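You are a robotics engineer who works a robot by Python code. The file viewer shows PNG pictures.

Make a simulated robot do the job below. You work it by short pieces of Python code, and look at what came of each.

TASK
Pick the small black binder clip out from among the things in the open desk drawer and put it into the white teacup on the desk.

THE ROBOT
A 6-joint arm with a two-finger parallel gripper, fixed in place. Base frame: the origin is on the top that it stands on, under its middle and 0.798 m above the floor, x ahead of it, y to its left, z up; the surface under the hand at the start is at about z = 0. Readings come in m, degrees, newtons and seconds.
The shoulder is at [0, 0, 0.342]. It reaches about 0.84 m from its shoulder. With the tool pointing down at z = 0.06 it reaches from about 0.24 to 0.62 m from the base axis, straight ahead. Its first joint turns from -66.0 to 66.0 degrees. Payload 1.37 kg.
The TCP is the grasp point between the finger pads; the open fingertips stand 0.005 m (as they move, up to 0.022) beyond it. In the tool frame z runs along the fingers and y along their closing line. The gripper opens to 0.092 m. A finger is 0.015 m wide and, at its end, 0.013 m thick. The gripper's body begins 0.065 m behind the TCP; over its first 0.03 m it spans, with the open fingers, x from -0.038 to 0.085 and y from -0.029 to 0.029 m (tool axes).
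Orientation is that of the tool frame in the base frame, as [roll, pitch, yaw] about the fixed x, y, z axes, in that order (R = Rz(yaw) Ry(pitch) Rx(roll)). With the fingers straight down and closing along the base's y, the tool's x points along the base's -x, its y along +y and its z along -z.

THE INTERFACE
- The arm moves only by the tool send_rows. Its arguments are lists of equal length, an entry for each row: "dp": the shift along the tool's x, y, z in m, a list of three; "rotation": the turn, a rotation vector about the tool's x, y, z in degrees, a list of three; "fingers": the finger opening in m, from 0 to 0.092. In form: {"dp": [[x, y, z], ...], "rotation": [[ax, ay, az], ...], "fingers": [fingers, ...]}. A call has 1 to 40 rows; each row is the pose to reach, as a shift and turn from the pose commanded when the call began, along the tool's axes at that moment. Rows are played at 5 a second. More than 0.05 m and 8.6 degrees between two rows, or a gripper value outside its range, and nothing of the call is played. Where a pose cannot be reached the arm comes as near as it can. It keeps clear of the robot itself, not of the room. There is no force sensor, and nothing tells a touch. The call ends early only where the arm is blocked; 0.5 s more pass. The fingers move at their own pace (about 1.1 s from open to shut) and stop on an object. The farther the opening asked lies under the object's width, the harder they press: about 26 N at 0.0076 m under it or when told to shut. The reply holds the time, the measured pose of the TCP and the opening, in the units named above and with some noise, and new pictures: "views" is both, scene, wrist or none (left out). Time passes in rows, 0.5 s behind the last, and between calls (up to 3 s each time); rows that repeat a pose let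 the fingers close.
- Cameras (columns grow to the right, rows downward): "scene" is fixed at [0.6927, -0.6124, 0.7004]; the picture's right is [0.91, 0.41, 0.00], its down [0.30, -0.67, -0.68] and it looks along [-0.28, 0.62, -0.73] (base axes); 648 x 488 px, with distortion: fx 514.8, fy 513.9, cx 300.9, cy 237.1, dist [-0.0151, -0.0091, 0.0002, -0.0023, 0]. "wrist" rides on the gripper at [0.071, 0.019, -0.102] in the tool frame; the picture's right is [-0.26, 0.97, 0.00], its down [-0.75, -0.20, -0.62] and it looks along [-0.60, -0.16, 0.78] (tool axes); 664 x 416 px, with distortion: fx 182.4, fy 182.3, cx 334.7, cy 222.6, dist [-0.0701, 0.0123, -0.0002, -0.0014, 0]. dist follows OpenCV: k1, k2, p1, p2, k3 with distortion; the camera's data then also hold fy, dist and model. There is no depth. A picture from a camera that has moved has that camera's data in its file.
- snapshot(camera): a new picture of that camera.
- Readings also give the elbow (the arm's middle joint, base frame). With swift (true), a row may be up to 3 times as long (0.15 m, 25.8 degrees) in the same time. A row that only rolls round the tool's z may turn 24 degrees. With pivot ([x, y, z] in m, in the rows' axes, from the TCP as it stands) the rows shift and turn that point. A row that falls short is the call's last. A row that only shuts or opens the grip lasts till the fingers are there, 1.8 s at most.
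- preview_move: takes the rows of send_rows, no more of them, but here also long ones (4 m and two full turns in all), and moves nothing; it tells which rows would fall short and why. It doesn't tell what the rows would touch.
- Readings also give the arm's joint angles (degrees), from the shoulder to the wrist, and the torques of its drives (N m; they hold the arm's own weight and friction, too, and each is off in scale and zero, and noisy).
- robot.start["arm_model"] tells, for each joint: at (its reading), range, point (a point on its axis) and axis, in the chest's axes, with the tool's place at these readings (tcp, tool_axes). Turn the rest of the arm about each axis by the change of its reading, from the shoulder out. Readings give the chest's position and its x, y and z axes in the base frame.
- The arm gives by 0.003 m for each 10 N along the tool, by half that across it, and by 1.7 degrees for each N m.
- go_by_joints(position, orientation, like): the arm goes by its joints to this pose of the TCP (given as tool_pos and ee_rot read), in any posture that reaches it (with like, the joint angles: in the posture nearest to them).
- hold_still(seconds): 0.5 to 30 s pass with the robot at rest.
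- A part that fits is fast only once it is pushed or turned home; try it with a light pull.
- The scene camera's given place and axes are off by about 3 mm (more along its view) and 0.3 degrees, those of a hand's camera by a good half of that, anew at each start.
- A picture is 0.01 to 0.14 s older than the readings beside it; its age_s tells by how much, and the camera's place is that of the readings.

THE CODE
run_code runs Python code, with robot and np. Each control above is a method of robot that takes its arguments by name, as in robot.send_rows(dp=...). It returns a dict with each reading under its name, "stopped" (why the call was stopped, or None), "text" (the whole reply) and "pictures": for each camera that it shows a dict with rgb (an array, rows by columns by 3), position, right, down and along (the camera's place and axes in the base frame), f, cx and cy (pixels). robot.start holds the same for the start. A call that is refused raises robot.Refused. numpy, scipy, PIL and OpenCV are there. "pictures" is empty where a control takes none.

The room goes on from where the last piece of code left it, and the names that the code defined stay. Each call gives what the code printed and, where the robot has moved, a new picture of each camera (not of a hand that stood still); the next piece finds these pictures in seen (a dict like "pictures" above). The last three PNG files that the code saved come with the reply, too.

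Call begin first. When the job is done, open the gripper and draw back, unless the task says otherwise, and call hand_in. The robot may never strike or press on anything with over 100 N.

Request:
begin()

```text
The code runs in /workdir/runs/start0.
time: 0.0
tool_pos: [0.2939, 0.0651, 0.3045]
ee_rot: [179.9, 0.0, 179.9]
width: 0.0922
joint angles: [-12.3, 10.0, 0.0, 128.8, 0.0, 41.2, 12.3]
joint torques: [0.04, -6.18, 0.32, -2.79, -0.02, 0.0, 0.01]
elbow: [0.0895, 0.0175, 0.6876]
chest position: [-0.001, -0.0006, 0.3421]
chest axes: [[1.0, 0.0, 0.0], [0.0, 1.0, 0.0], [0.0, 0.0, 1.0]]
at 0 s; pictures: scene, wrist
```

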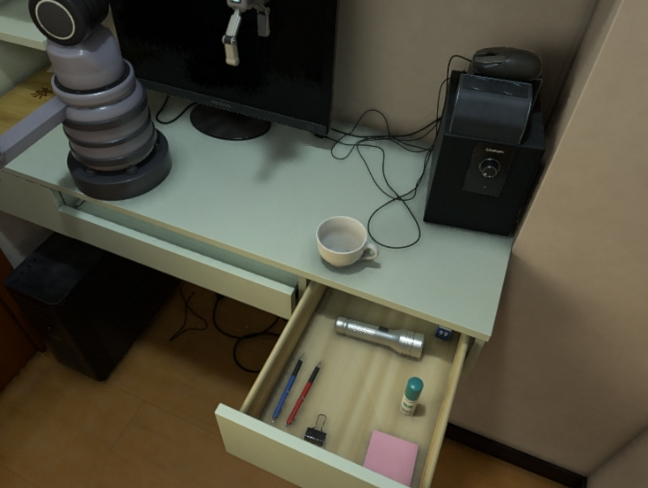

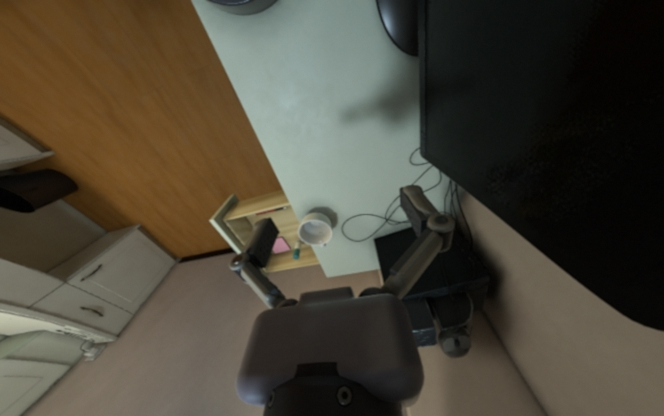

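```python
import numpy as np, cv2
from PIL import Image
s=robot.start
for k,v in s.items():
    if k!='pictures': print(k,v)
for n,p in s['pictures'].items():
    print(n,{k:v for k,v in p.items() if k!='rgb'})
im=Image.fromarray(s['pictures']['scene']['rgb'])
im.crop((200,180,520,488)).resize((1280,1232),Image.LANCZOS).save('a.png')
im.resize((1296,976),Image.LANCZOS).save('b.png')
```

```text
stopped None
text time: 0.0
tool_pos: [0.2939, 0.0651, 0.3045]
ee_rot: [179.9, 0.0, 179.9]
width: 0.0922
joint angles: [-12.3, 10.0, 0.0, 128.8, 0.0, 41.2, 12.3]
joint torques: [0.04, -6.18, 0.32, -2.79, -0.02, 0.0, 0.01]
elbow: [0.0895, 0.0175, 0.6876]
chest position: [-0.001, -0.0006, 0.3421]
chest axes: [[1.0, 0.0, 0.0], [0.0, 1.0, 0.0], [0.0, 0.0, 1.0]]
time 0.0
tool_pos [0.2939, 0.0651, 0.3045]
ee_rot [179.9, 0.0, 179.9]
width 0.0922
joint angles [-12.3, 10.0, 0.0, 128.8, 0.0, 41.2, 12.3]
joint torques [0.04, -6.18, 0.32, -2.79, -0.02, 0.0, 0.01]
elbow [0.0895, 0.0175, 0.6876]
chest position [-0.001, -0.0006, 0.3421]
chest axes [[1.0, 0.0, 0.0], [0.0, 1.0, 0.0], [0.0, 0.0, 1.0]]
arm_model {'at': [-12.27, 9.99, 0.0, 128.84, 0.01, 41.17, 12.27], 'range': [[-64.0, 64.0], [-84.0, 118.0], [0.0, 0.0], [2.0, 147.0], [-164.0, 164.0], [-115.0, 115.0], [-172.0, 172.0]], 'point': [[0.0, 0.0, -0.122], [0.0, 0.0, 0.0], [0.0182, 0.004, 0.1059], [0.0901, 0.0196, 0.3477], [0.1705, 0.0371, 0.2999], [0.2936, 0.0639, 0.1558], [0.2936, 0.0639, 0.0878]], 'axis': [[0.0, 0.0, -1.0], [-0.2126, 0.9771, 0.0], [0.0, 0.0, 0.0], [-0.2126, 0.9771, 0.0], [0.6433, 0.14, -0.7527], [-0.2125, 0.9772, 0.0001], [0.0, 0.0001, -1.0]], 'slides': [False, False, False, False, False, False, False], 'tcp': [0.2937, 0.0639, -0.0382], 'tool_axes': [[-1.0, 0.0, 0.0], [0.0, 1.0, 0.0001], [0.0, 0.0001, -1.0]]}
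scene {'position': array([ 0.6927, -0.6124,  0.7004]), 'right': array([0.9111, 0.4121, 0.    ]), 'down': array([ 0.3021, -0.6679, -0.6802]), 'along': array([-0.2803,  0.6197, -0.7331]), 'f': 514.8, 'cx': 300.9, 'cy': 237.1, 'fy': 513.9, 'dist': array([-0.0151, -0.0091,  0.0002, -0.0023,  0.    ]), 'model': 'radial', 'age_s': 0.103}
wrist {'position': array([0.2227, 0.0836, 0.4059]), 'right': array([2.619e-01, 9.651e-01, 6.000e-04]), 'down': array([ 0.7527, -0.2047,  0.6257]), 'along': array([ 0.604 , -0.1635, -0.78  ]), 'f': 182.4, 'cx': 334.7, 'cy': 222.6, 'fy': 182.3, 'dist': array([-0.0701,  0.0123, -0.0002, -0.0014,  0.    ]), 'model': 'radial', 'age_s': 0.112}
at 0 s; pictures: a.png, b.png
```

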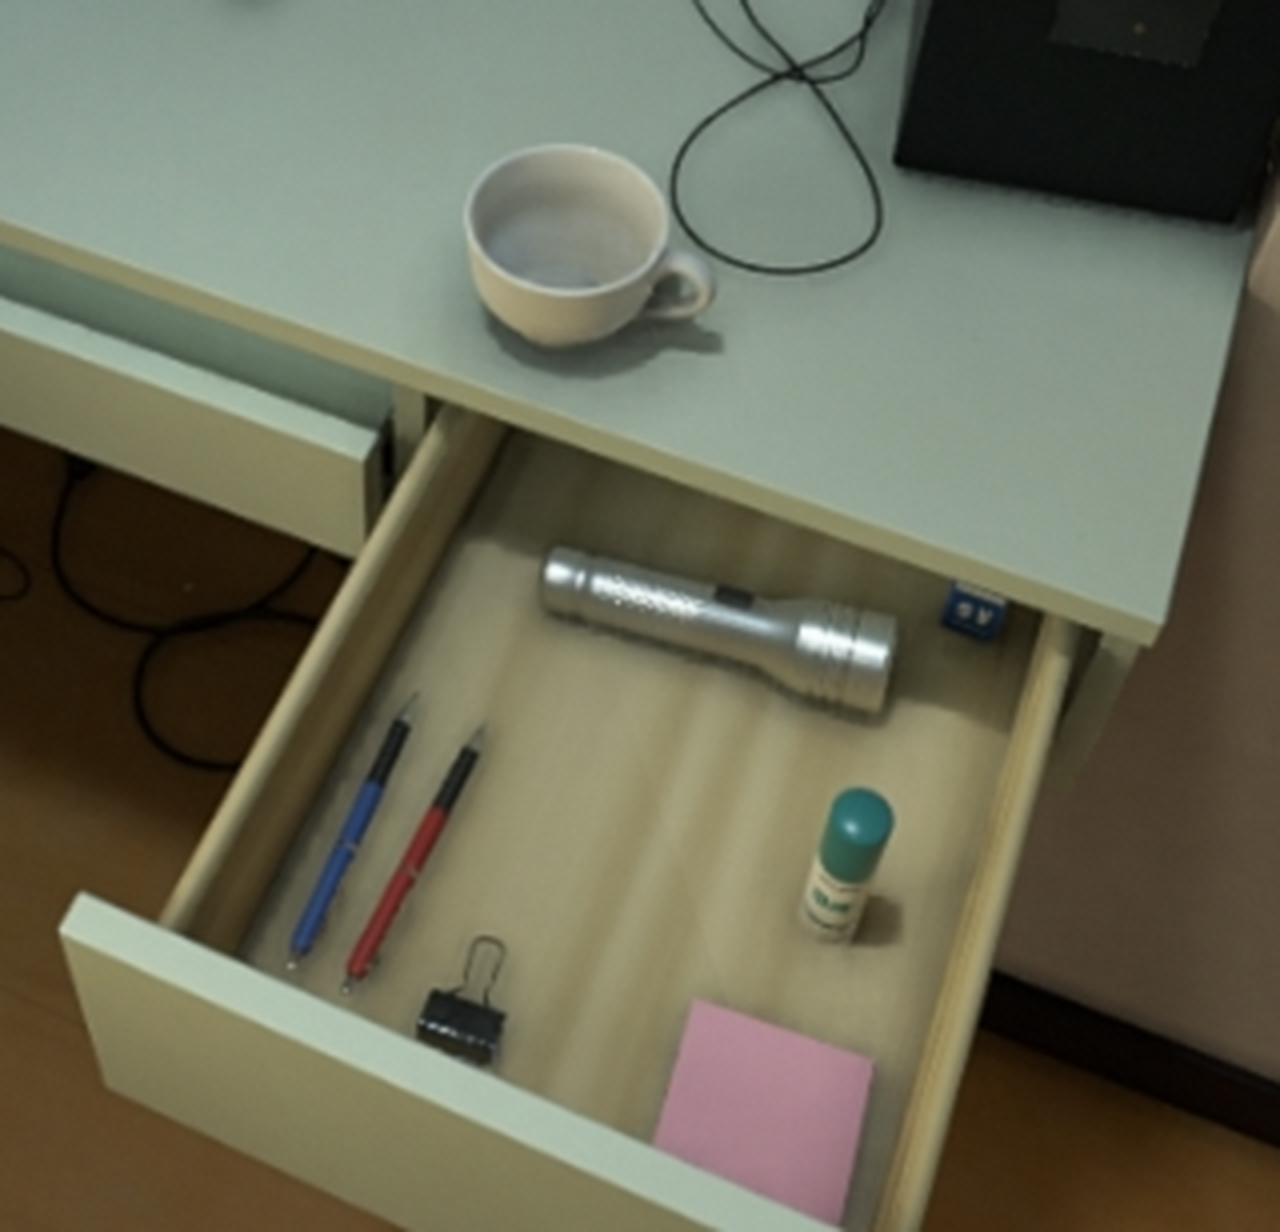

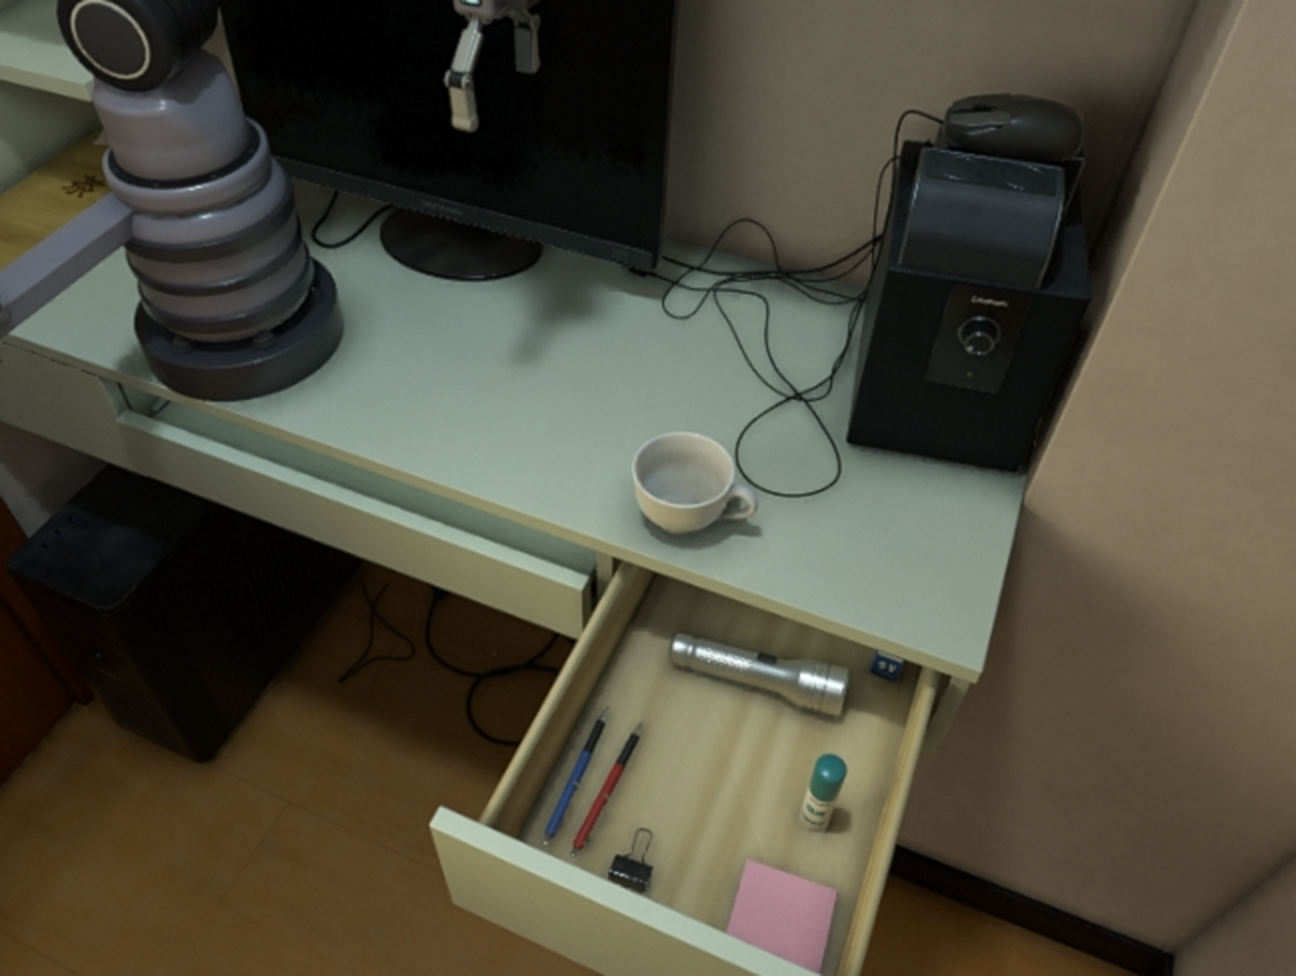

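```python
from scipy.spatial.transform import Rotation as Rot
def ray(p,u,v):
    K=np.array([[p['f'],0,p['cx']],[0,p.get('fy',p['f']),p['cy']],[0,0,1.]])
    n=cv2.undistortPointsIter(np.array([[[u,v]]],float),K,np.array(p['dist'],float),None,None,(3,100,1e-9))[0,0]
    d=n[0]*np.array(p['right'])+n[1]*np.array(p['down'])+np.array(p['along'])
    return np.array(p['position']),d/np.linalg.norm(d)
def onz(p,u,v,z):
    o,d=ray(p,u,v); return o+d*(z-o[2])/d[2]
def proj(p,X):
    X=np.atleast_2d(np.array(X,float))-p['position']
    c=np.stack([X@p['right'],X@p['down'],X@p['along']],1)
    K=np.array([[p['f'],0,p['cx']],[0,p.get('fy',p['f']),p['cy']],[0,0,1.]])
    return cv2.projectPoints(c,np.zeros(3),np.zeros(3),K,np.array(p['dist'],float))[0][:,0]
def tri(obs):
    A=np.zeros((3,3));b=np.zeros(3);rs=[]
    for p,u,v in obs:
        o,d=ray(p,u,v);M=np.eye(3)-np.outer(d,d);A+=M;b+=M@o;rs.append((o,M))
    X=np.linalg.solve(A,b)
    return X,[float(np.linalg.norm(M@(X-o))) for o,M in rs]
np.set_printoptions(precision=4,suppress=True)
S0=s['pictures']['scene'];W0=s['pictures']['wrist']
for nm,(u,v) in dict(deskcorner=(490.5,335),edge1=(300,271.5),edge2=(200,234),spk=(425,220),spk2=(511,234),cupbase=(340,262),mon=(327,133)).items():
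    print(nm,onz(S0,u,v,0))
for z in (-0.02,-0.04,-0.06,-0.08,-0.1,-0.12):
    print(z,'clip',onz(S0,315,437,z),'frontTL',onz(S0,220,403.5,z),onz(S0,215.5,413,z),'frontR',onz(S0,409,487,z))
print(tri([(S0,342,235),(W0,315,232)]))
Image.fromarray(W0['rgb']).crop((190,170,370,300)).resize((1260,910),Image.LANCZOS).save('a.png')
```

```text
deskcorner [ 0.786  -0.0894  0.    ]
edge1 [ 0.4573 -0.0958  0.    ]
edge2 [ 0.2502 -0.0907  0.    ]
spk [0.6235 0.1187 0.    ]
spk2 [0.7809 0.1495 0.    ]
cupbase [ 0.5131 -0.0468 -0.    ]
mon [0.3453 0.3009 0.    ]
-0.02 clip [ 0.5937 -0.3449 -0.02  ] frontTL [ 0.4468 -0.3567 -0.02  ] [ 0.4483 -0.372  -0.02  ] frontR [ 0.7336 -0.3553 -0.02  ]
-0.04 clip [ 0.591  -0.3375 -0.04  ] frontTL [ 0.44   -0.3496 -0.04  ] [ 0.4415 -0.3653 -0.04  ] frontR [ 0.7347 -0.3482 -0.04  ]
-0.06 clip [ 0.5882 -0.33   -0.06  ] frontTL [ 0.4332 -0.3425 -0.06  ] [ 0.4347 -0.3587 -0.06  ] frontR [ 0.7358 -0.341  -0.06  ]
-0.08 clip [ 0.5855 -0.3226 -0.08  ] frontTL [ 0.4264 -0.3354 -0.08  ] [ 0.4279 -0.352  -0.08  ] frontR [ 0.737  -0.3339 -0.08  ]
-0.1 clip [ 0.5827 -0.3152 -0.1   ] frontTL [ 0.4195 -0.3283 -0.1   ] [ 0.4212 -0.3453 -0.1   ] frontR [ 0.7381 -0.3267 -0.1   ]
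-0.12 clip [ 0.58   -0.3077 -0.12  ] frontTL [ 0.4127 -0.3212 -0.12  ] [ 0.4144 -0.3386 -0.12  ] frontR [ 0.7393 -0.3196 -0.12  ]
(array([ 0.5083, -0.0428,  0.0622]), [0.0032321985977991716, 0.003232198597799184])
at 0 s; pictures: a.png
```

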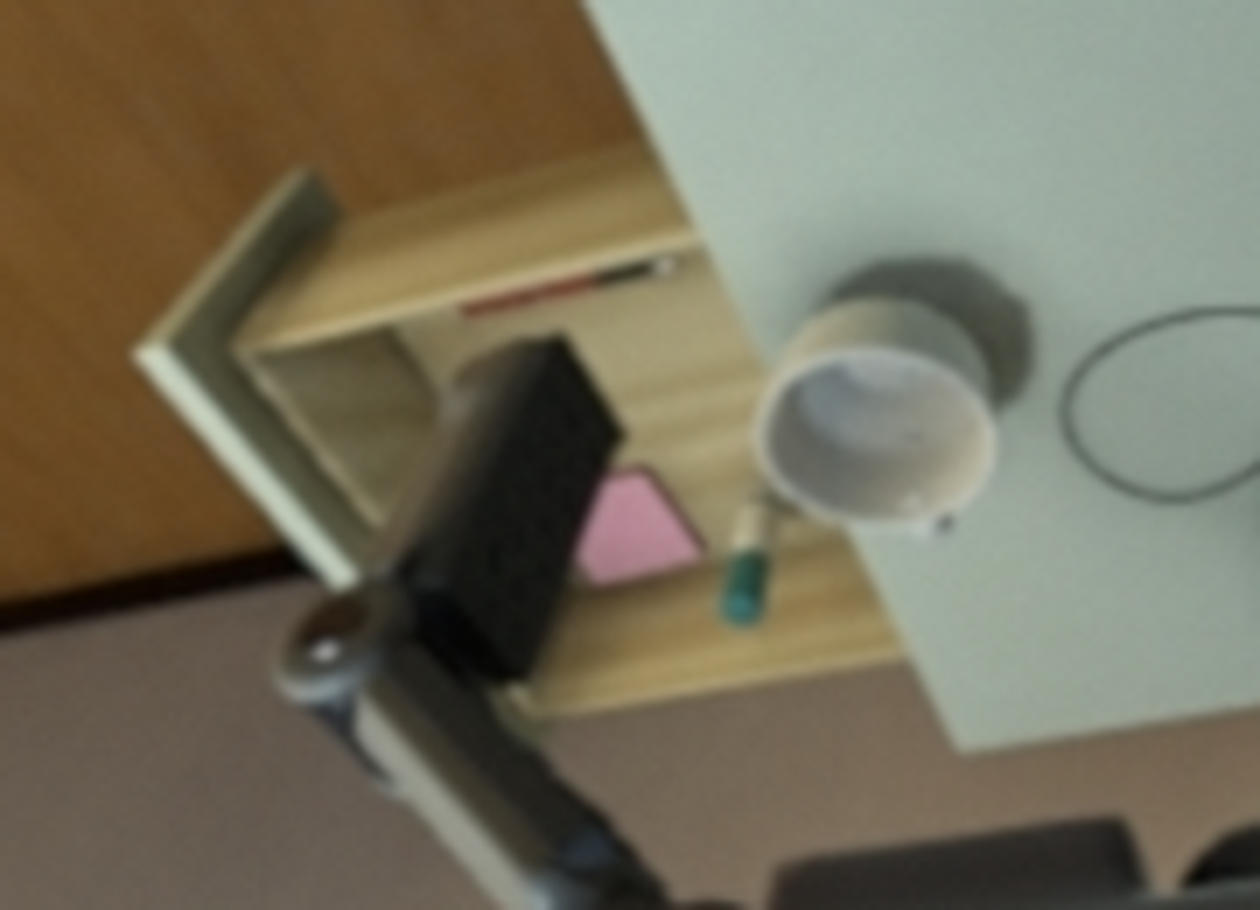

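```python
def w(x,y): return (W0,190+x/7-0.5,170+y/7-0.5)
def sc(x,y): return (S0,200+x/4-0.5,180+y/4-0.5)
print('front TL outer',tri([sc(62,930),w(133,353)]))
print('front TL inner',tri([sc(82,893),w(160,345)]))
print('front BL',tri([sc(105,1085),w(303,168)]))
print('pad backleft',tri([sc(695,1000),w(643,470)]))
print('pad backright',tri([sc(875,1062),w(702,552)]))
print('red pen end',tri([sc(355,975),w(463,311)]))
print('red/black',tri([sc(440,805),w(595,281)]))
print('glue top',tri([sc(862,815),w(742,610)]))
print('desk corner',tri([sc(1162,622),w(962,752)]))
print('cup',tri([sc(567,218),w(876,437)]))
```

```text
front TL outer (array([ 0.4441, -0.3723, -0.0203]), [0.002970274965570035, 0.0029702749655699328])
front TL inner (array([ 0.4436, -0.3571, -0.0201]), [0.003001119624996973, 0.0030011196249969552])
front BL (array([ 0.4435, -0.3688, -0.1806]), [0.00023017575164230032, 0.00023017575164229528])
pad backleft (array([ 0.6575, -0.2554, -0.1327]), [0.004151557335924113, 0.004151557335924101])
pad backright (array([ 0.7315, -0.2505, -0.133 ]), [0.005030108087355298, 0.005030108087355256])
red pen end (array([ 0.5267, -0.3004, -0.1351]), [0.0019317956993976605, 0.001931795699397756])
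red/black (array([ 0.5273, -0.2194, -0.1303]), [0.004081387480712588, 0.004081387480712835])
glue top (array([ 0.6972, -0.1954, -0.047 ]), [0.0035605610268894293, 0.0035605610268893604])
desk corner (array([ 0.7826, -0.0959,  0.0038]), [0.003228262465705256, 0.003228262465705052])
cup (array([ 0.5067, -0.0428,  0.0639]), [0.003439173039279551, 0.003439173039279552])
at 0 s; pictures: none, as the robot has not moved
```

```python
from scipy.spatial.transform import Slerp
from scipy.optimize import least_squares
AM=s['arm_model'];CH=np.array([0,0,0.342])
def fk(q,full=False):
    R=np.eye(3);t=np.zeros(3);pts=[]
    for i in range(7):
        a=np.array(AM['axis'][i]);p=np.array(AM['point'][i])
        pts.append(R@p+t+CH)
        if np.linalg.norm(a)<.5: continue
        Ri=Rot.from_rotvec(a/np.linalg.norm(a)*np.radians(q[i]-AM['at'][i])).as_matrix()
        t=t+R@(p-Ri@p);R=R@Ri
    P=R@np.array(AM['tcp'])+t+CH;Rt=R@np.array(AM['tool_axes']).T
    return (P,Rt,pts) if full else (P,Rt)
last=s
def pose(r=None):
    r=r or last
    return np.array(r['tool_pos']),Rot.from_euler('xyz',r['ee_rot'],degrees=True).as_matrix()
cmdP,cmdR=pose();grip=0.092
def rows(wps,step=0.03,astep=6,P0=None,R0=None):
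    P0=cmdP if P0 is None else P0;R0=cmdR if R0 is None else R0
    dp=[];ro=[];Pa,Ra=P0,R0
    for P,R in wps:
        P=np.array(P,float);rv=Rot.from_matrix(Ra.T@R).as_rotvec()
        n=max(1,int(np.ceil(max(np.linalg.norm(P-Pa)/step,np.degrees(np.linalg.norm(rv))/astep))))
        for i in range(1,n+1):
            Pi=Pa+(P-Pa)*i/n;Ri=Ra@Rot.from_rotvec(rv*i/n).as_matrix()
            dp.append((R0.T@(Pi-P0)).tolist());ro.append(Rot.from_matrix(R0.T@Ri).as_rotvec(degrees=True).tolist())
        Pa,Ra=P,R
    return dp,ro
def prev(wps,**k):
    dp,ro=rows(wps,**k);r=robot.preview_move(dp=dp,rotation=ro,fingers=[grip]*len(dp));print(r['text']);return r
def move(wps,g=None,views='both',hold=1,**k):
    global cmdP,cmdR,last,grip
    dp,ro=rows(wps,**k)
    if g is not None: grip=g
    dp+=[dp[-1]]*hold;ro+=[ro[-1]]*hold
    r=robot.send_rows(dp=dp,rotation=ro,fingers=[grip]*len(dp),views=views)
    last=r;print(r['text'])
    P,R=pose(r)
    if r['stopped'] or np.linalg.norm(P-np.array(wps[-1][0]))>0.006:
        print('OFF',r['stopped'],P-np.array(wps[-1][0]));cmdP,cmdR=P,R
    else: cmdP,cmdR=np.array(wps[-1][0],float),wps[-1][1]
    return r
RD=np.diag([-1.,1,-1])
def Rz(a): return Rot.from_euler('z',a,degrees=True).as_matrix()
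def ori(az,tilt,roll=0):
    # fingers lean outwards along azimuth az by tilt; roll about the tool's z
    return Rz(az)@Rot.from_euler('y',-tilt,degrees=True).as_matrix()@RD@Rz(roll)
print(fk(s['joint angles']))
wps=[([0.36,-0.10,0.28],ori(-12,0)),([0.49,-0.25,0.13],ori(-27,0))]
prev(wps)
r=move(wps)
```

```text
(array([0.2938, 0.0641, 0.3039]), array([[-1.    , -0.0001,  0.    ],
       [-0.0001,  1.    , -0.    ],
       [-0.    , -0.    , -1.    ]]))
every row is in reach
time: 3.5
tool_pos: [0.4908, -0.2513, 0.13]
ee_rot: [-179.9, -0.1, 153.2]
width: 0.0922
joint angles: [27.1, 60.1, 0.0, 72.9, -0.1, 47.0, -0.2]
joint torques: [-0.03, -14.95, 0.16, -2.75, -0.09, -0.07, -0.02]
elbow: [0.2882, -0.1465, 0.4957]
joints allow a turn about the tool's z of: [170.0, -170.0]
chest position: [-0.001, -0.0006, 0.3421]
chest axes: [[1.0, 0.0, 0.0], [0.0, 1.0, 0.0], [0.0, 0.0, 1.0]]
at 4 s; pictures: scene, wrist
```

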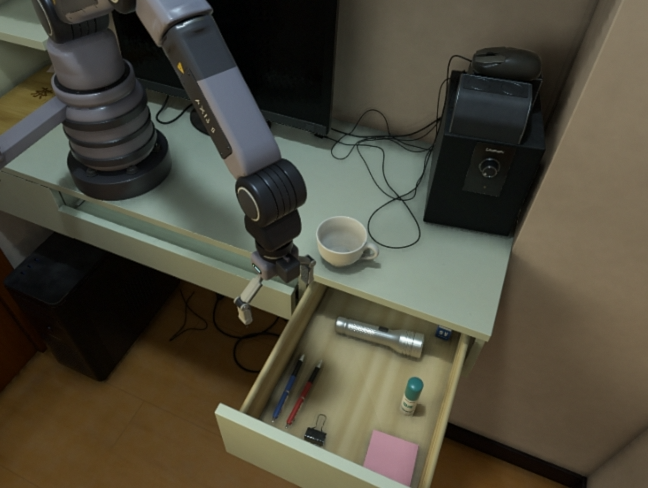

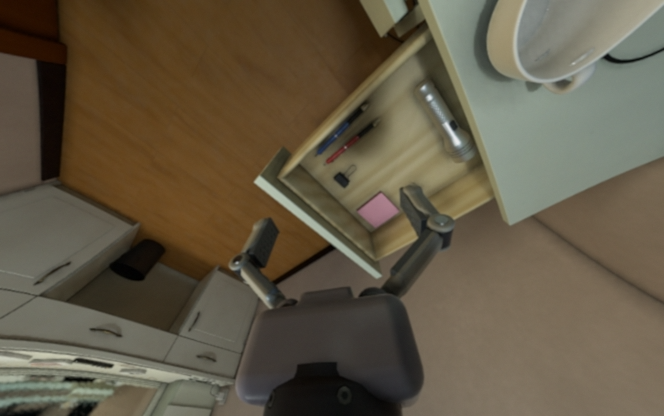

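```python
W1=r['pictures']['wrist'];S1=r['pictures']['scene']
def crop(p,box,k,fn,pts=None):
    im=Image.fromarray(p['rgb']).crop(box).resize(((box[2]-box[0])*k,(box[3]-box[1])*k),Image.BICUBIC)
    a=np.array(im)
    if pts is not None:
        for u,v in proj(p,pts):
            cv2.circle(a,(int(round((u+.5-box[0])*k)),int(round((v+.5-box[1])*k))),3,(255,0,255),-1)
    Image.fromarray(a).save(fn)
    return lambda x,y:(p,box[0]+x/k-.5,box[1]+y/k-.5)
w1=crop(W1,(240,20,520,290),4,'a.png')
s1=crop(S1,(200,170,420,390),5,'b.png')
s2=crop(S1,(290,400,350,460),16,'c.png')
```

```text
at 4 s; pictures: a.png, b.png, c.png
```

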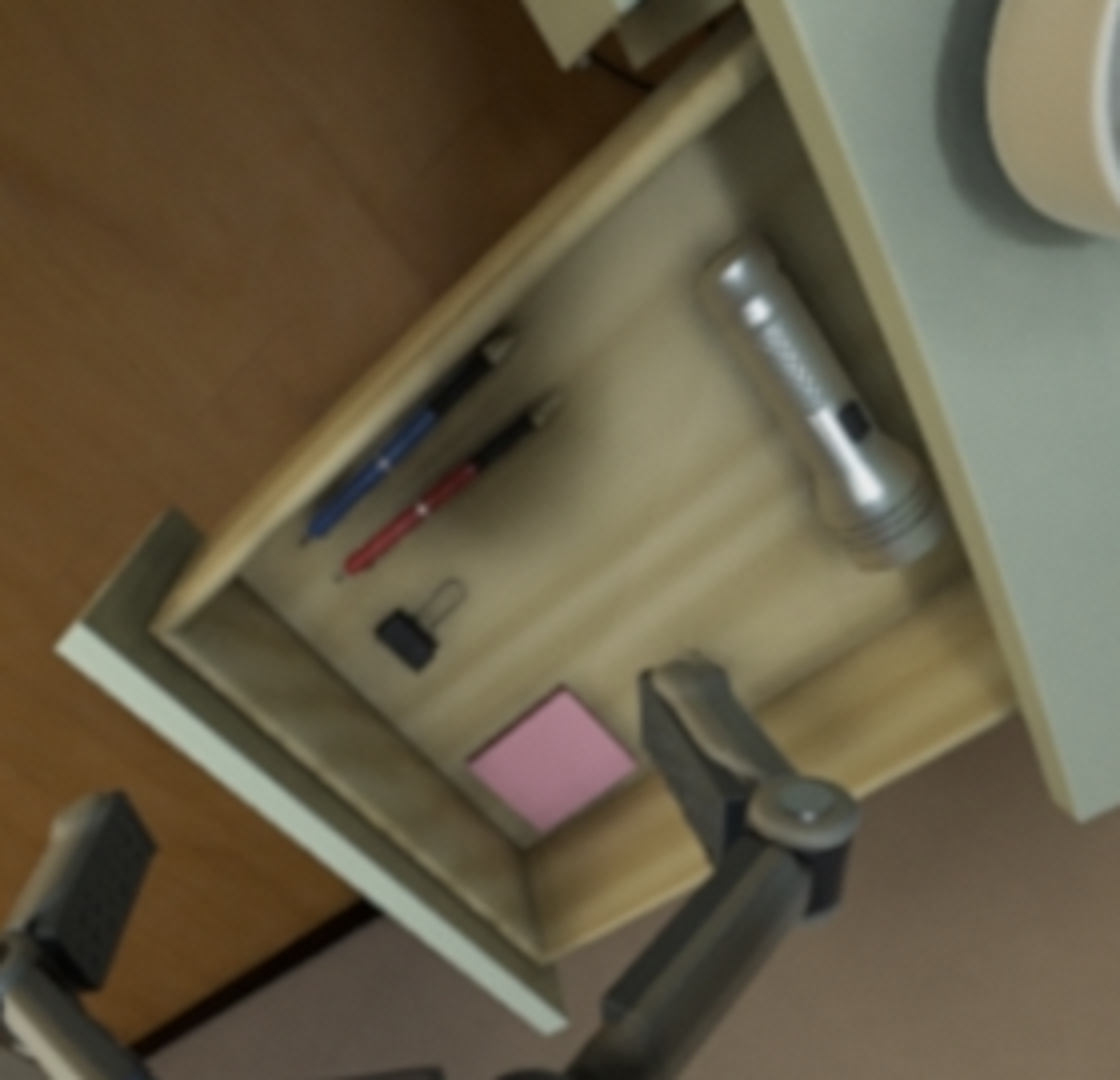

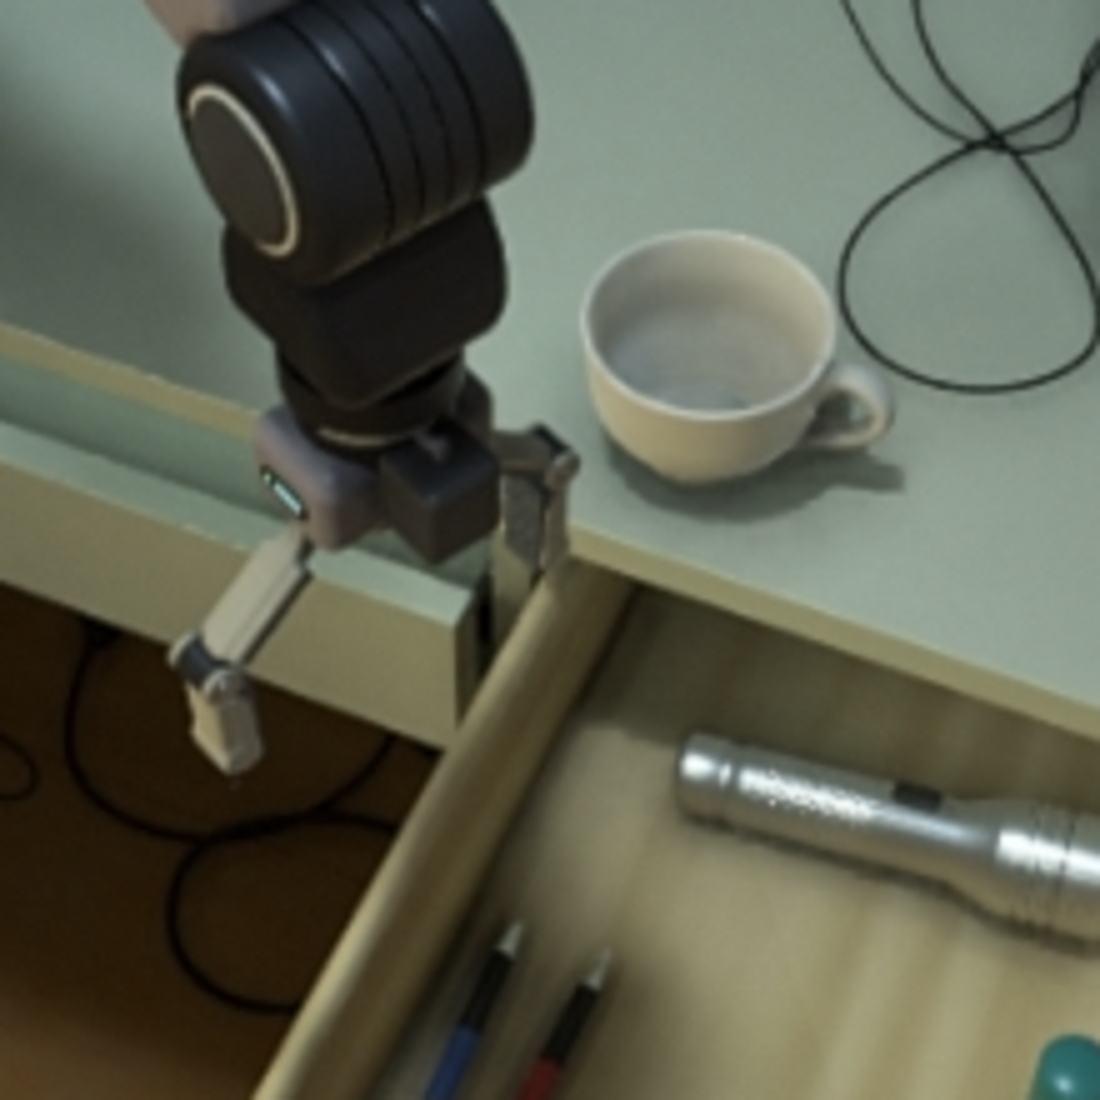

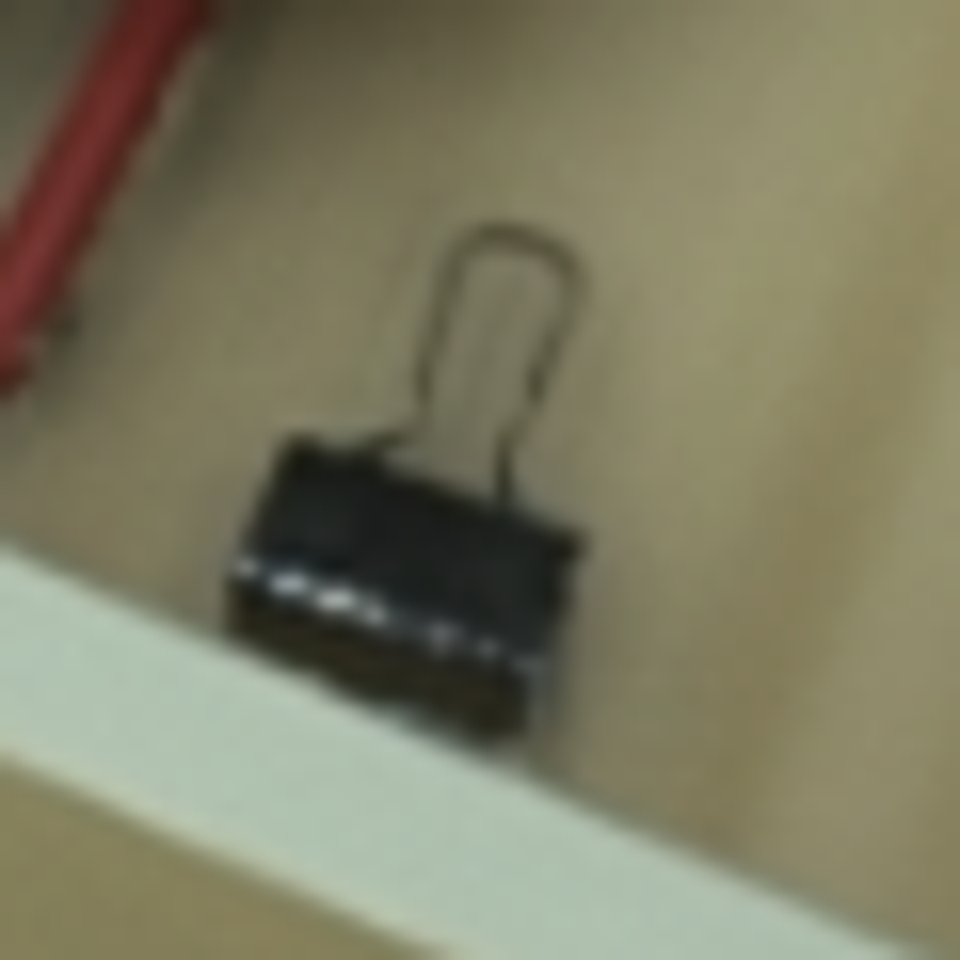

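```python
def T(n,*o):
    X,e=tri(o);print(n,X,np.round(e,4));return X
T('clip mouth L',s2(290,440),w1(401,606))
T('clip mouth R',s2(585,540),w1(438,649))
T('clip spine top L',s2(232,568),w1(374,631))
T('clip spine top R',s2(545,668),w1(417,673))
T('handle tip',s2(520,232),w1(458,582))
T('pad backleft',sc(695,1000),w1(562,688),w(643,470))
T('pad backright',sc(875,1062),w1(637,765),w(702,552))
T('red pen ring',sc(415,873),w1(423,510))
T('blue pen ring',sc(350,848),w1(385,463))
T('front TL outer',sc(62,930),w(133,353),w1(56,650))
T('front TL inner',sc(82,893),w(160,345),w1(80,623))
T('wall top outer corner',w(235,348),w1(152,627))
T('wall top inner corner',w(255,358),w1(170,636))
T('desk corner',sc(1162,622),w(962,752),w1(1080,822))
for z in(-0.135,-0.14,-0.145):
    print(z,'floor corner L',onz(*w1(238,577),z),'floor corner R',onz(*w1(524,848),z))
for z in(-0.04,-0.05,-0.06):
    print(z,'wall top',onz(*w1(152,627),z),onz(*w1(170,636),z),onz(*w1(543,962),z), onz(*sc(160,918),z),onz(*sc(445,405),z),onz(*w1(745,5),z))
```

```text
clip mouth L [ 0.5594 -0.2946 -0.131 ] [0.0019 0.0019]
clip mouth R [ 0.5907 -0.2941 -0.1273] [0.003 0.003]
clip spine top L [ 0.5594 -0.3121 -0.125 ] [0.0031 0.0031]
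clip spine top R [ 0.5923 -0.31   -0.122 ] [0.0034 0.0034]
handle tip [ 0.5711 -0.2641 -0.1341] [0.003 0.003]
pad backleft [ 0.6571 -0.257  -0.1326] [0.0055 0.003  0.0031]
pad backright [ 0.7316 -0.252  -0.1323] [0.0058 0.0025 0.0046]
red pen ring [ 0.5307 -0.253  -0.1293] [0.0039 0.0039]
blue pen ring [ 0.5014 -0.2532 -0.1292] [0.0026 0.0026]
front TL outer [ 0.4448 -0.3732 -0.0193] [0.003  0.0033 0.0017]
front TL inner [ 0.4444 -0.3578 -0.0194] [0.0027 0.0035 0.0016]
wall top outer corner [ 0.4687 -0.3583 -0.0521] [0.0001 0.0001]
wall top inner corner [ 0.4776 -0.3567 -0.0553] [0.0012 0.0012]
desk corner [ 0.7832 -0.0976  0.0028] [0.0048 0.0021 0.0033]
-0.135 floor corner L [ 0.4909 -0.3488 -0.135 ] floor corner R [ 0.7434 -0.3469 -0.135 ]
-0.14 floor corner L [ 0.4916 -0.3508 -0.14  ] floor corner R [ 0.7476 -0.3489 -0.14  ]
-0.145 floor corner L [ 0.4924 -0.3528 -0.145 ] floor corner R [ 0.7518 -0.3508 -0.145 ]
-0.04 wall top [ 0.4673 -0.3517 -0.04  ] [ 0.4747 -0.3494 -0.04  ] [ 0.7444 -0.3515 -0.04  ] [ 0.4711 -0.3451 -0.04  ] [ 0.4707 -0.078  -0.04  ] [ 0.4598 -0.0913 -0.04  ]
-0.05 wall top [ 0.4684 -0.3572 -0.05  ] [ 0.4761 -0.3549 -0.05  ] [ 0.7557 -0.357  -0.05  ] [ 0.4681 -0.3415 -0.05  ] [ 0.4677 -0.0708 -0.05  ] [ 0.4606 -0.0873 -0.05  ]
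-0.06 wall top [ 0.4695 -0.3628 -0.06  ] [ 0.4774 -0.3603 -0.06  ] [ 0.767  -0.3625 -0.06  ] [ 0.4651 -0.3379 -0.06  ] [ 0.4647 -0.0635 -0.06  ] [ 0.4615 -0.0832 -0.06  ]
at 4 s; pictures: none, as the robot has not moved
```

```python
LO=np.array([r_[0] for r_ in AM['range']]);HI=np.array([r_[1] for r_ in AM['range']]);IDX=[0,1,3,4,5,6]
def ik(P,R,q0):
    def f(x):
        q=np.zeros(7);q[IDX]=x;p,r_=fk(q)
        return np.r_[(p-P)*1000,Rot.from_matrix(r_.T@R).as_rotvec(degrees=True)*3]
    lo=LO[IDX].copy();lo[2]=11
    o=least_squares(f,np.clip(np.array(q0,float)[IDX],lo+.1,HI[IDX]-.1),bounds=(lo,HI[IDX]))
    q=np.zeros(7);q[IDX]=o.x;return q,np.linalg.norm(o.fun)
def gori(psi,eps,lean):
    # closing line at azimuth psi, raised by eps; fingers lean toward -y by lean; camera on the upper (-y) side
    R0=np.array([[0,-1,0],[-1,0,0],[0,0,-1.]])  # columns: x=-Y, y=-X, z=-Z
    return Rz(psi)@Rot.from_euler('y',-eps,degrees=True).as_matrix()@Rot.from_euler('x',-lean,degrees=True).as_matrix()@R0
tip=np.array([0.575,-0.306,-0.130])
for psi,eps in[(5,10),(10,8),(12,8),(12,10),(15,8),(15,10),(20,5)]:
  for lean in(20,25,30,35,40):
    R=gori(psi,eps,lean);P=tip-0.02*R[:,2]
    wr=P-0.194*R[:,2]
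    q,e=ik(P,R,[20,100,0,30,-60,45,-120])
    q2,e2=ik(P,R,[20,100,0,30,60,45,120])
    if e2<e:q,e=q2,e2
    print(psi,eps,lean,'d',round(np.linalg.norm(wr-CH),4),np.round(q,0),round(e,1),np.round(R[:,2],2))
print(gori(10,8,35))
```

```text
5 10 20 d 0.6448 [ 24. 110.   0.  11. 161. -42.  75.] 1.5 [ 0.19 -0.33 -0.93]
5 10 25 d 0.6415 [ 22. 108.   0.  19. 150. -37.  87.] 0.0 [ 0.19 -0.41 -0.89]
5 10 30 d 0.6399 [ 21. 107.   0.  22. 139. -36.  98.] 0.0 [ 0.19 -0.48 -0.85]
5 10 35 d 0.6399 [ 19. 108.   0.  22. 129. -37. 107.] 0.0 [ 0.19 -0.56 -0.81]
5 10 40 d 0.6416 [ 18. 111.   0.  18. -57.  40. -67.] 0.0 [ 0.19 -0.63 -0.75]
10 8 20 d 0.6461 [ 24. 110.   0.  11. 162. -42.  69.] 2.4 [ 0.19 -0.31 -0.93]
10 8 25 d 0.6413 [  23.  107.    0.   19.  -29.   37. -100.] 0.0 [ 0.2  -0.39 -0.9 ]
10 8 30 d 0.6382 [ 21. 106.   0.  25. -42.  33. -87.] 0.0 [ 0.21 -0.47 -0.86]
10 8 35 d 0.6367 [ 20. 106.   0.  27. 127. -33. 105.] 0.0 [ 0.21 -0.55 -0.81]
10 8 40 d 0.637 [ 18. 107.   0.  27. 118. -36. 114.] 0.0 [ 0.22 -0.61 -0.76]
12 8 20 d 0.6447 [ 24. 110.   0.  11. 163. -41.  66.] 1.4 [ 0.2  -0.31 -0.93]
12 8 25 d 0.6394 [ 23. 106.   0.  23. 150. -34.  79.] 0.0 [ 0.21 -0.39 -0.9 ]
12 8 30 d 0.6358 [ 21. 105.   0.  28. -43.  31. -87.] 0.0 [ 0.22 -0.46 -0.86]
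12 8 35 d 0.6339 [ 20. 105.   0.  30. 124. -31. 106.] 0.0 [ 0.23 -0.54 -0.81]
12 8 40 d 0.6337 [ 19. 106.   0.  31. -66.  33. -63.] 0.0 [ 0.24 -0.61 -0.76]
12 10 20 d 0.6401 [ 25. 106.   0.  22. 162. -34.  69.] 0.0 [ 0.23 -0.3  -0.93]
12 10 25 d 0.635 [ 23. 103.   0.  29. -32.  29. -97.] 0.0 [ 0.24 -0.38 -0.89]
12 10 30 d 0.6315 [ 22. 103.   0.  33. 133. -27.  98.] 0.0 [ 0.25 -0.46 -0.85]
12 10 35 d 0.6298 [ 20. 103.   0.  34. 119. -28. 112.] 0.0 [ 0.26 -0.53 -0.81]
12 10 40 d 0.6299 [ 19. 104.   0.  34. 109. -31. 123.] 0.0 [ 0.26 -0.6  -0.75]
15 8 20 d 0.6428 [  25.  109.    0.   13.  -16.   40. -117.] 0.0 [ 0.21 -0.3  -0.93]
15 8 25 d 0.6367 [ 23. 104.   0.  27. 150. -30.  77.] 0.0 [ 0.23 -0.38 -0.9 ]
15 8 30 d 0.6324 [ 22. 103.   0.  32. -45.  28. -87.] 0.0 [ 0.25 -0.45 -0.86]
15 8 35 d 0.6298 [ 20. 103.   0.  34. 120. -28. 108.] 0.0 [ 0.26 -0.52 -0.81]
15 8 40 d 0.629 [ 19. 104.   0.  35. 108. -30. 120.] 0.0 [ 0.27 -0.59 -0.76]
15 10 20 d 0.6384 [ 25. 105.   0.  25. 163. -32.  65.] 0.0 [ 0.25 -0.29 -0.93]
15 10 25 d 0.6325 [  24.  102.    0.   32.  -32.   26. -100.] 0.0 [ 0.26 -0.37 -0.89]
15 10 30 d 0.6283 [ 22. 102.   0.  36. 131. -24.  98.] 0.0 [ 0.27 -0.44 -0.85]
15 10 35 d 0.6259 [ 21. 102.   0.  38. 115. -25. 114.] 0.0 [ 0.29 -0.52 -0.81]
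15 10 40 d 0.6254 [ 19. 103.   0.  38. -77.  28. -53.] 0.0 [ 0.29 -0.59 -0.75]
20 5 20 d 0.6462 [ 25. 110.   0.  11. 164. -42.  57.] 2.5 [ 0.19 -0.29 -0.94]
20 5 25 d 0.6389 [  23.  105.    0.   24.  -28.   33. -111.] 0.0 [ 0.22 -0.37 -0.9 ]
20 5 30 d 0.6331 [ 22. 103.   0.  31. 137. -28.  85.] 0.0 [ 0.24 -0.44 -0.86]
20 5 35 d 0.6291 [ 21. 103.   0.  35. 121. -27. 101.] 0.0 [ 0.26 -0.51 -0.82]
20 5 40 d 0.6269 [ 19. 103.   0.  37. -73.  28. -64.] 0.0 [ 0.28 -0.58 -0.76]
[[ 0.0636 -0.9752  0.2119]
 [-0.8206 -0.172  -0.5451]
 [ 0.568  -0.1392 -0.8112]]
at 4 s; pictures: none, as the robot has not moved
```

```python
RG=gori(12,8,33);print(RG)
Pl=np.array([0.54,-0.25,0.08])
wps=[([0.51,-0.25,0.13],gori(12,0,0)),(Pl,RG)]
pr=prev(wps+[(tip-0.02*RG[:,2],RG)])
r=move(wps,g=0.055)
```

```text
[[ 0.1002 -0.9686  0.2274]
 [-0.8361 -0.2059 -0.5085]
 [ 0.5393 -0.1392 -0.8305]]
every row is in reach
time: 9.7
tool_pos: [0.5392, -0.2524, 0.0793]
ee_rot: [-170.5, -32.9, -82.8]
width: 0.0547
joint angles: [17.0, 66.0, 0.0, 81.2, -71.8, 26.4, -52.5]
joint torques: [-0.66, -15.05, 0.44, -2.63, -0.17, 0.25, -0.03]
elbow: [0.3242, -0.0989, 0.4613]
joints allow a turn about the tool's z of: [220.0, -120.0]
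chest position: [-0.001, -0.0006, 0.3421]
chest axes: [[1.0, 0.0, 0.0], [0.0, 1.0, 0.0], [0.0, 0.0, 1.0]]
at 10 s; pictures: scene, wrist
```

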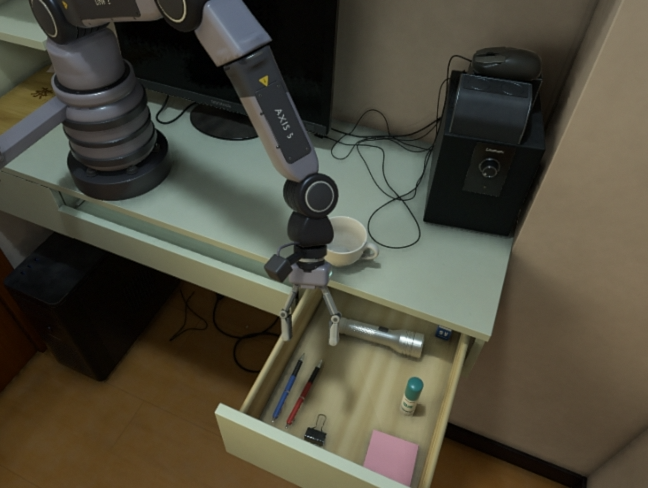

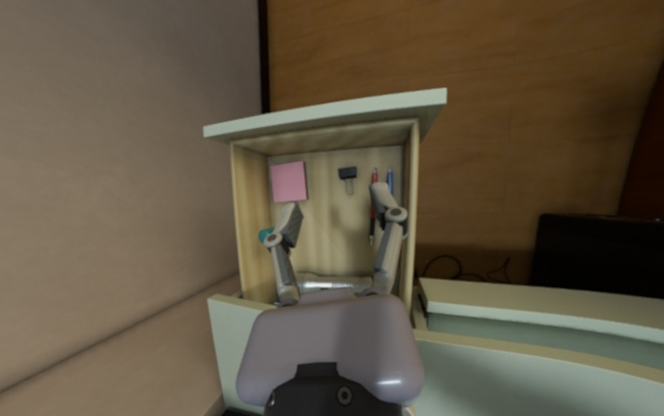

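```python
W2=r['pictures']['wrist'];S2=r['pictures']['scene'];r2=r
cmdP,cmdR=pose(r)
r=move([([0.56,-0.275,-0.03],RG)],step=0.02)
W3=r['pictures']['wrist'];S3=r['pictures']['scene'];r3=r
w2=crop(W2,(250,130,430,250),6,'a.png')
w3=crop(W3,(260,130,420,260),7,'b.png')
s3=crop(S3,(240,280,400,460),6,'c.png')
```

```text
time: 11.4
tool_pos: [0.56, -0.273, -0.031]
ee_rot: [-170.9, -32.4, -83.2]
width: 0.0547
joint angles: [18.7, 84.9, 0.0, 59.9, -66.6, 26.5, -59.1]
joint torques: [0.04, -15.84, 0.26, -2.56, -0.32, 0.04, 0.06]
elbow: [0.3392, -0.1158, 0.3448]
joints allow a turn about the tool's z of: [230.0, -110.0]
chest position: [-0.001, -0.0006, 0.3421]
chest axes: [[1.0, 0.0, 0.0], [0.0, 1.0, 0.0], [0.0, 0.0, 1.0]]
at 11 s; pictures: scene, wrist, a.png, b.png, c.png
```

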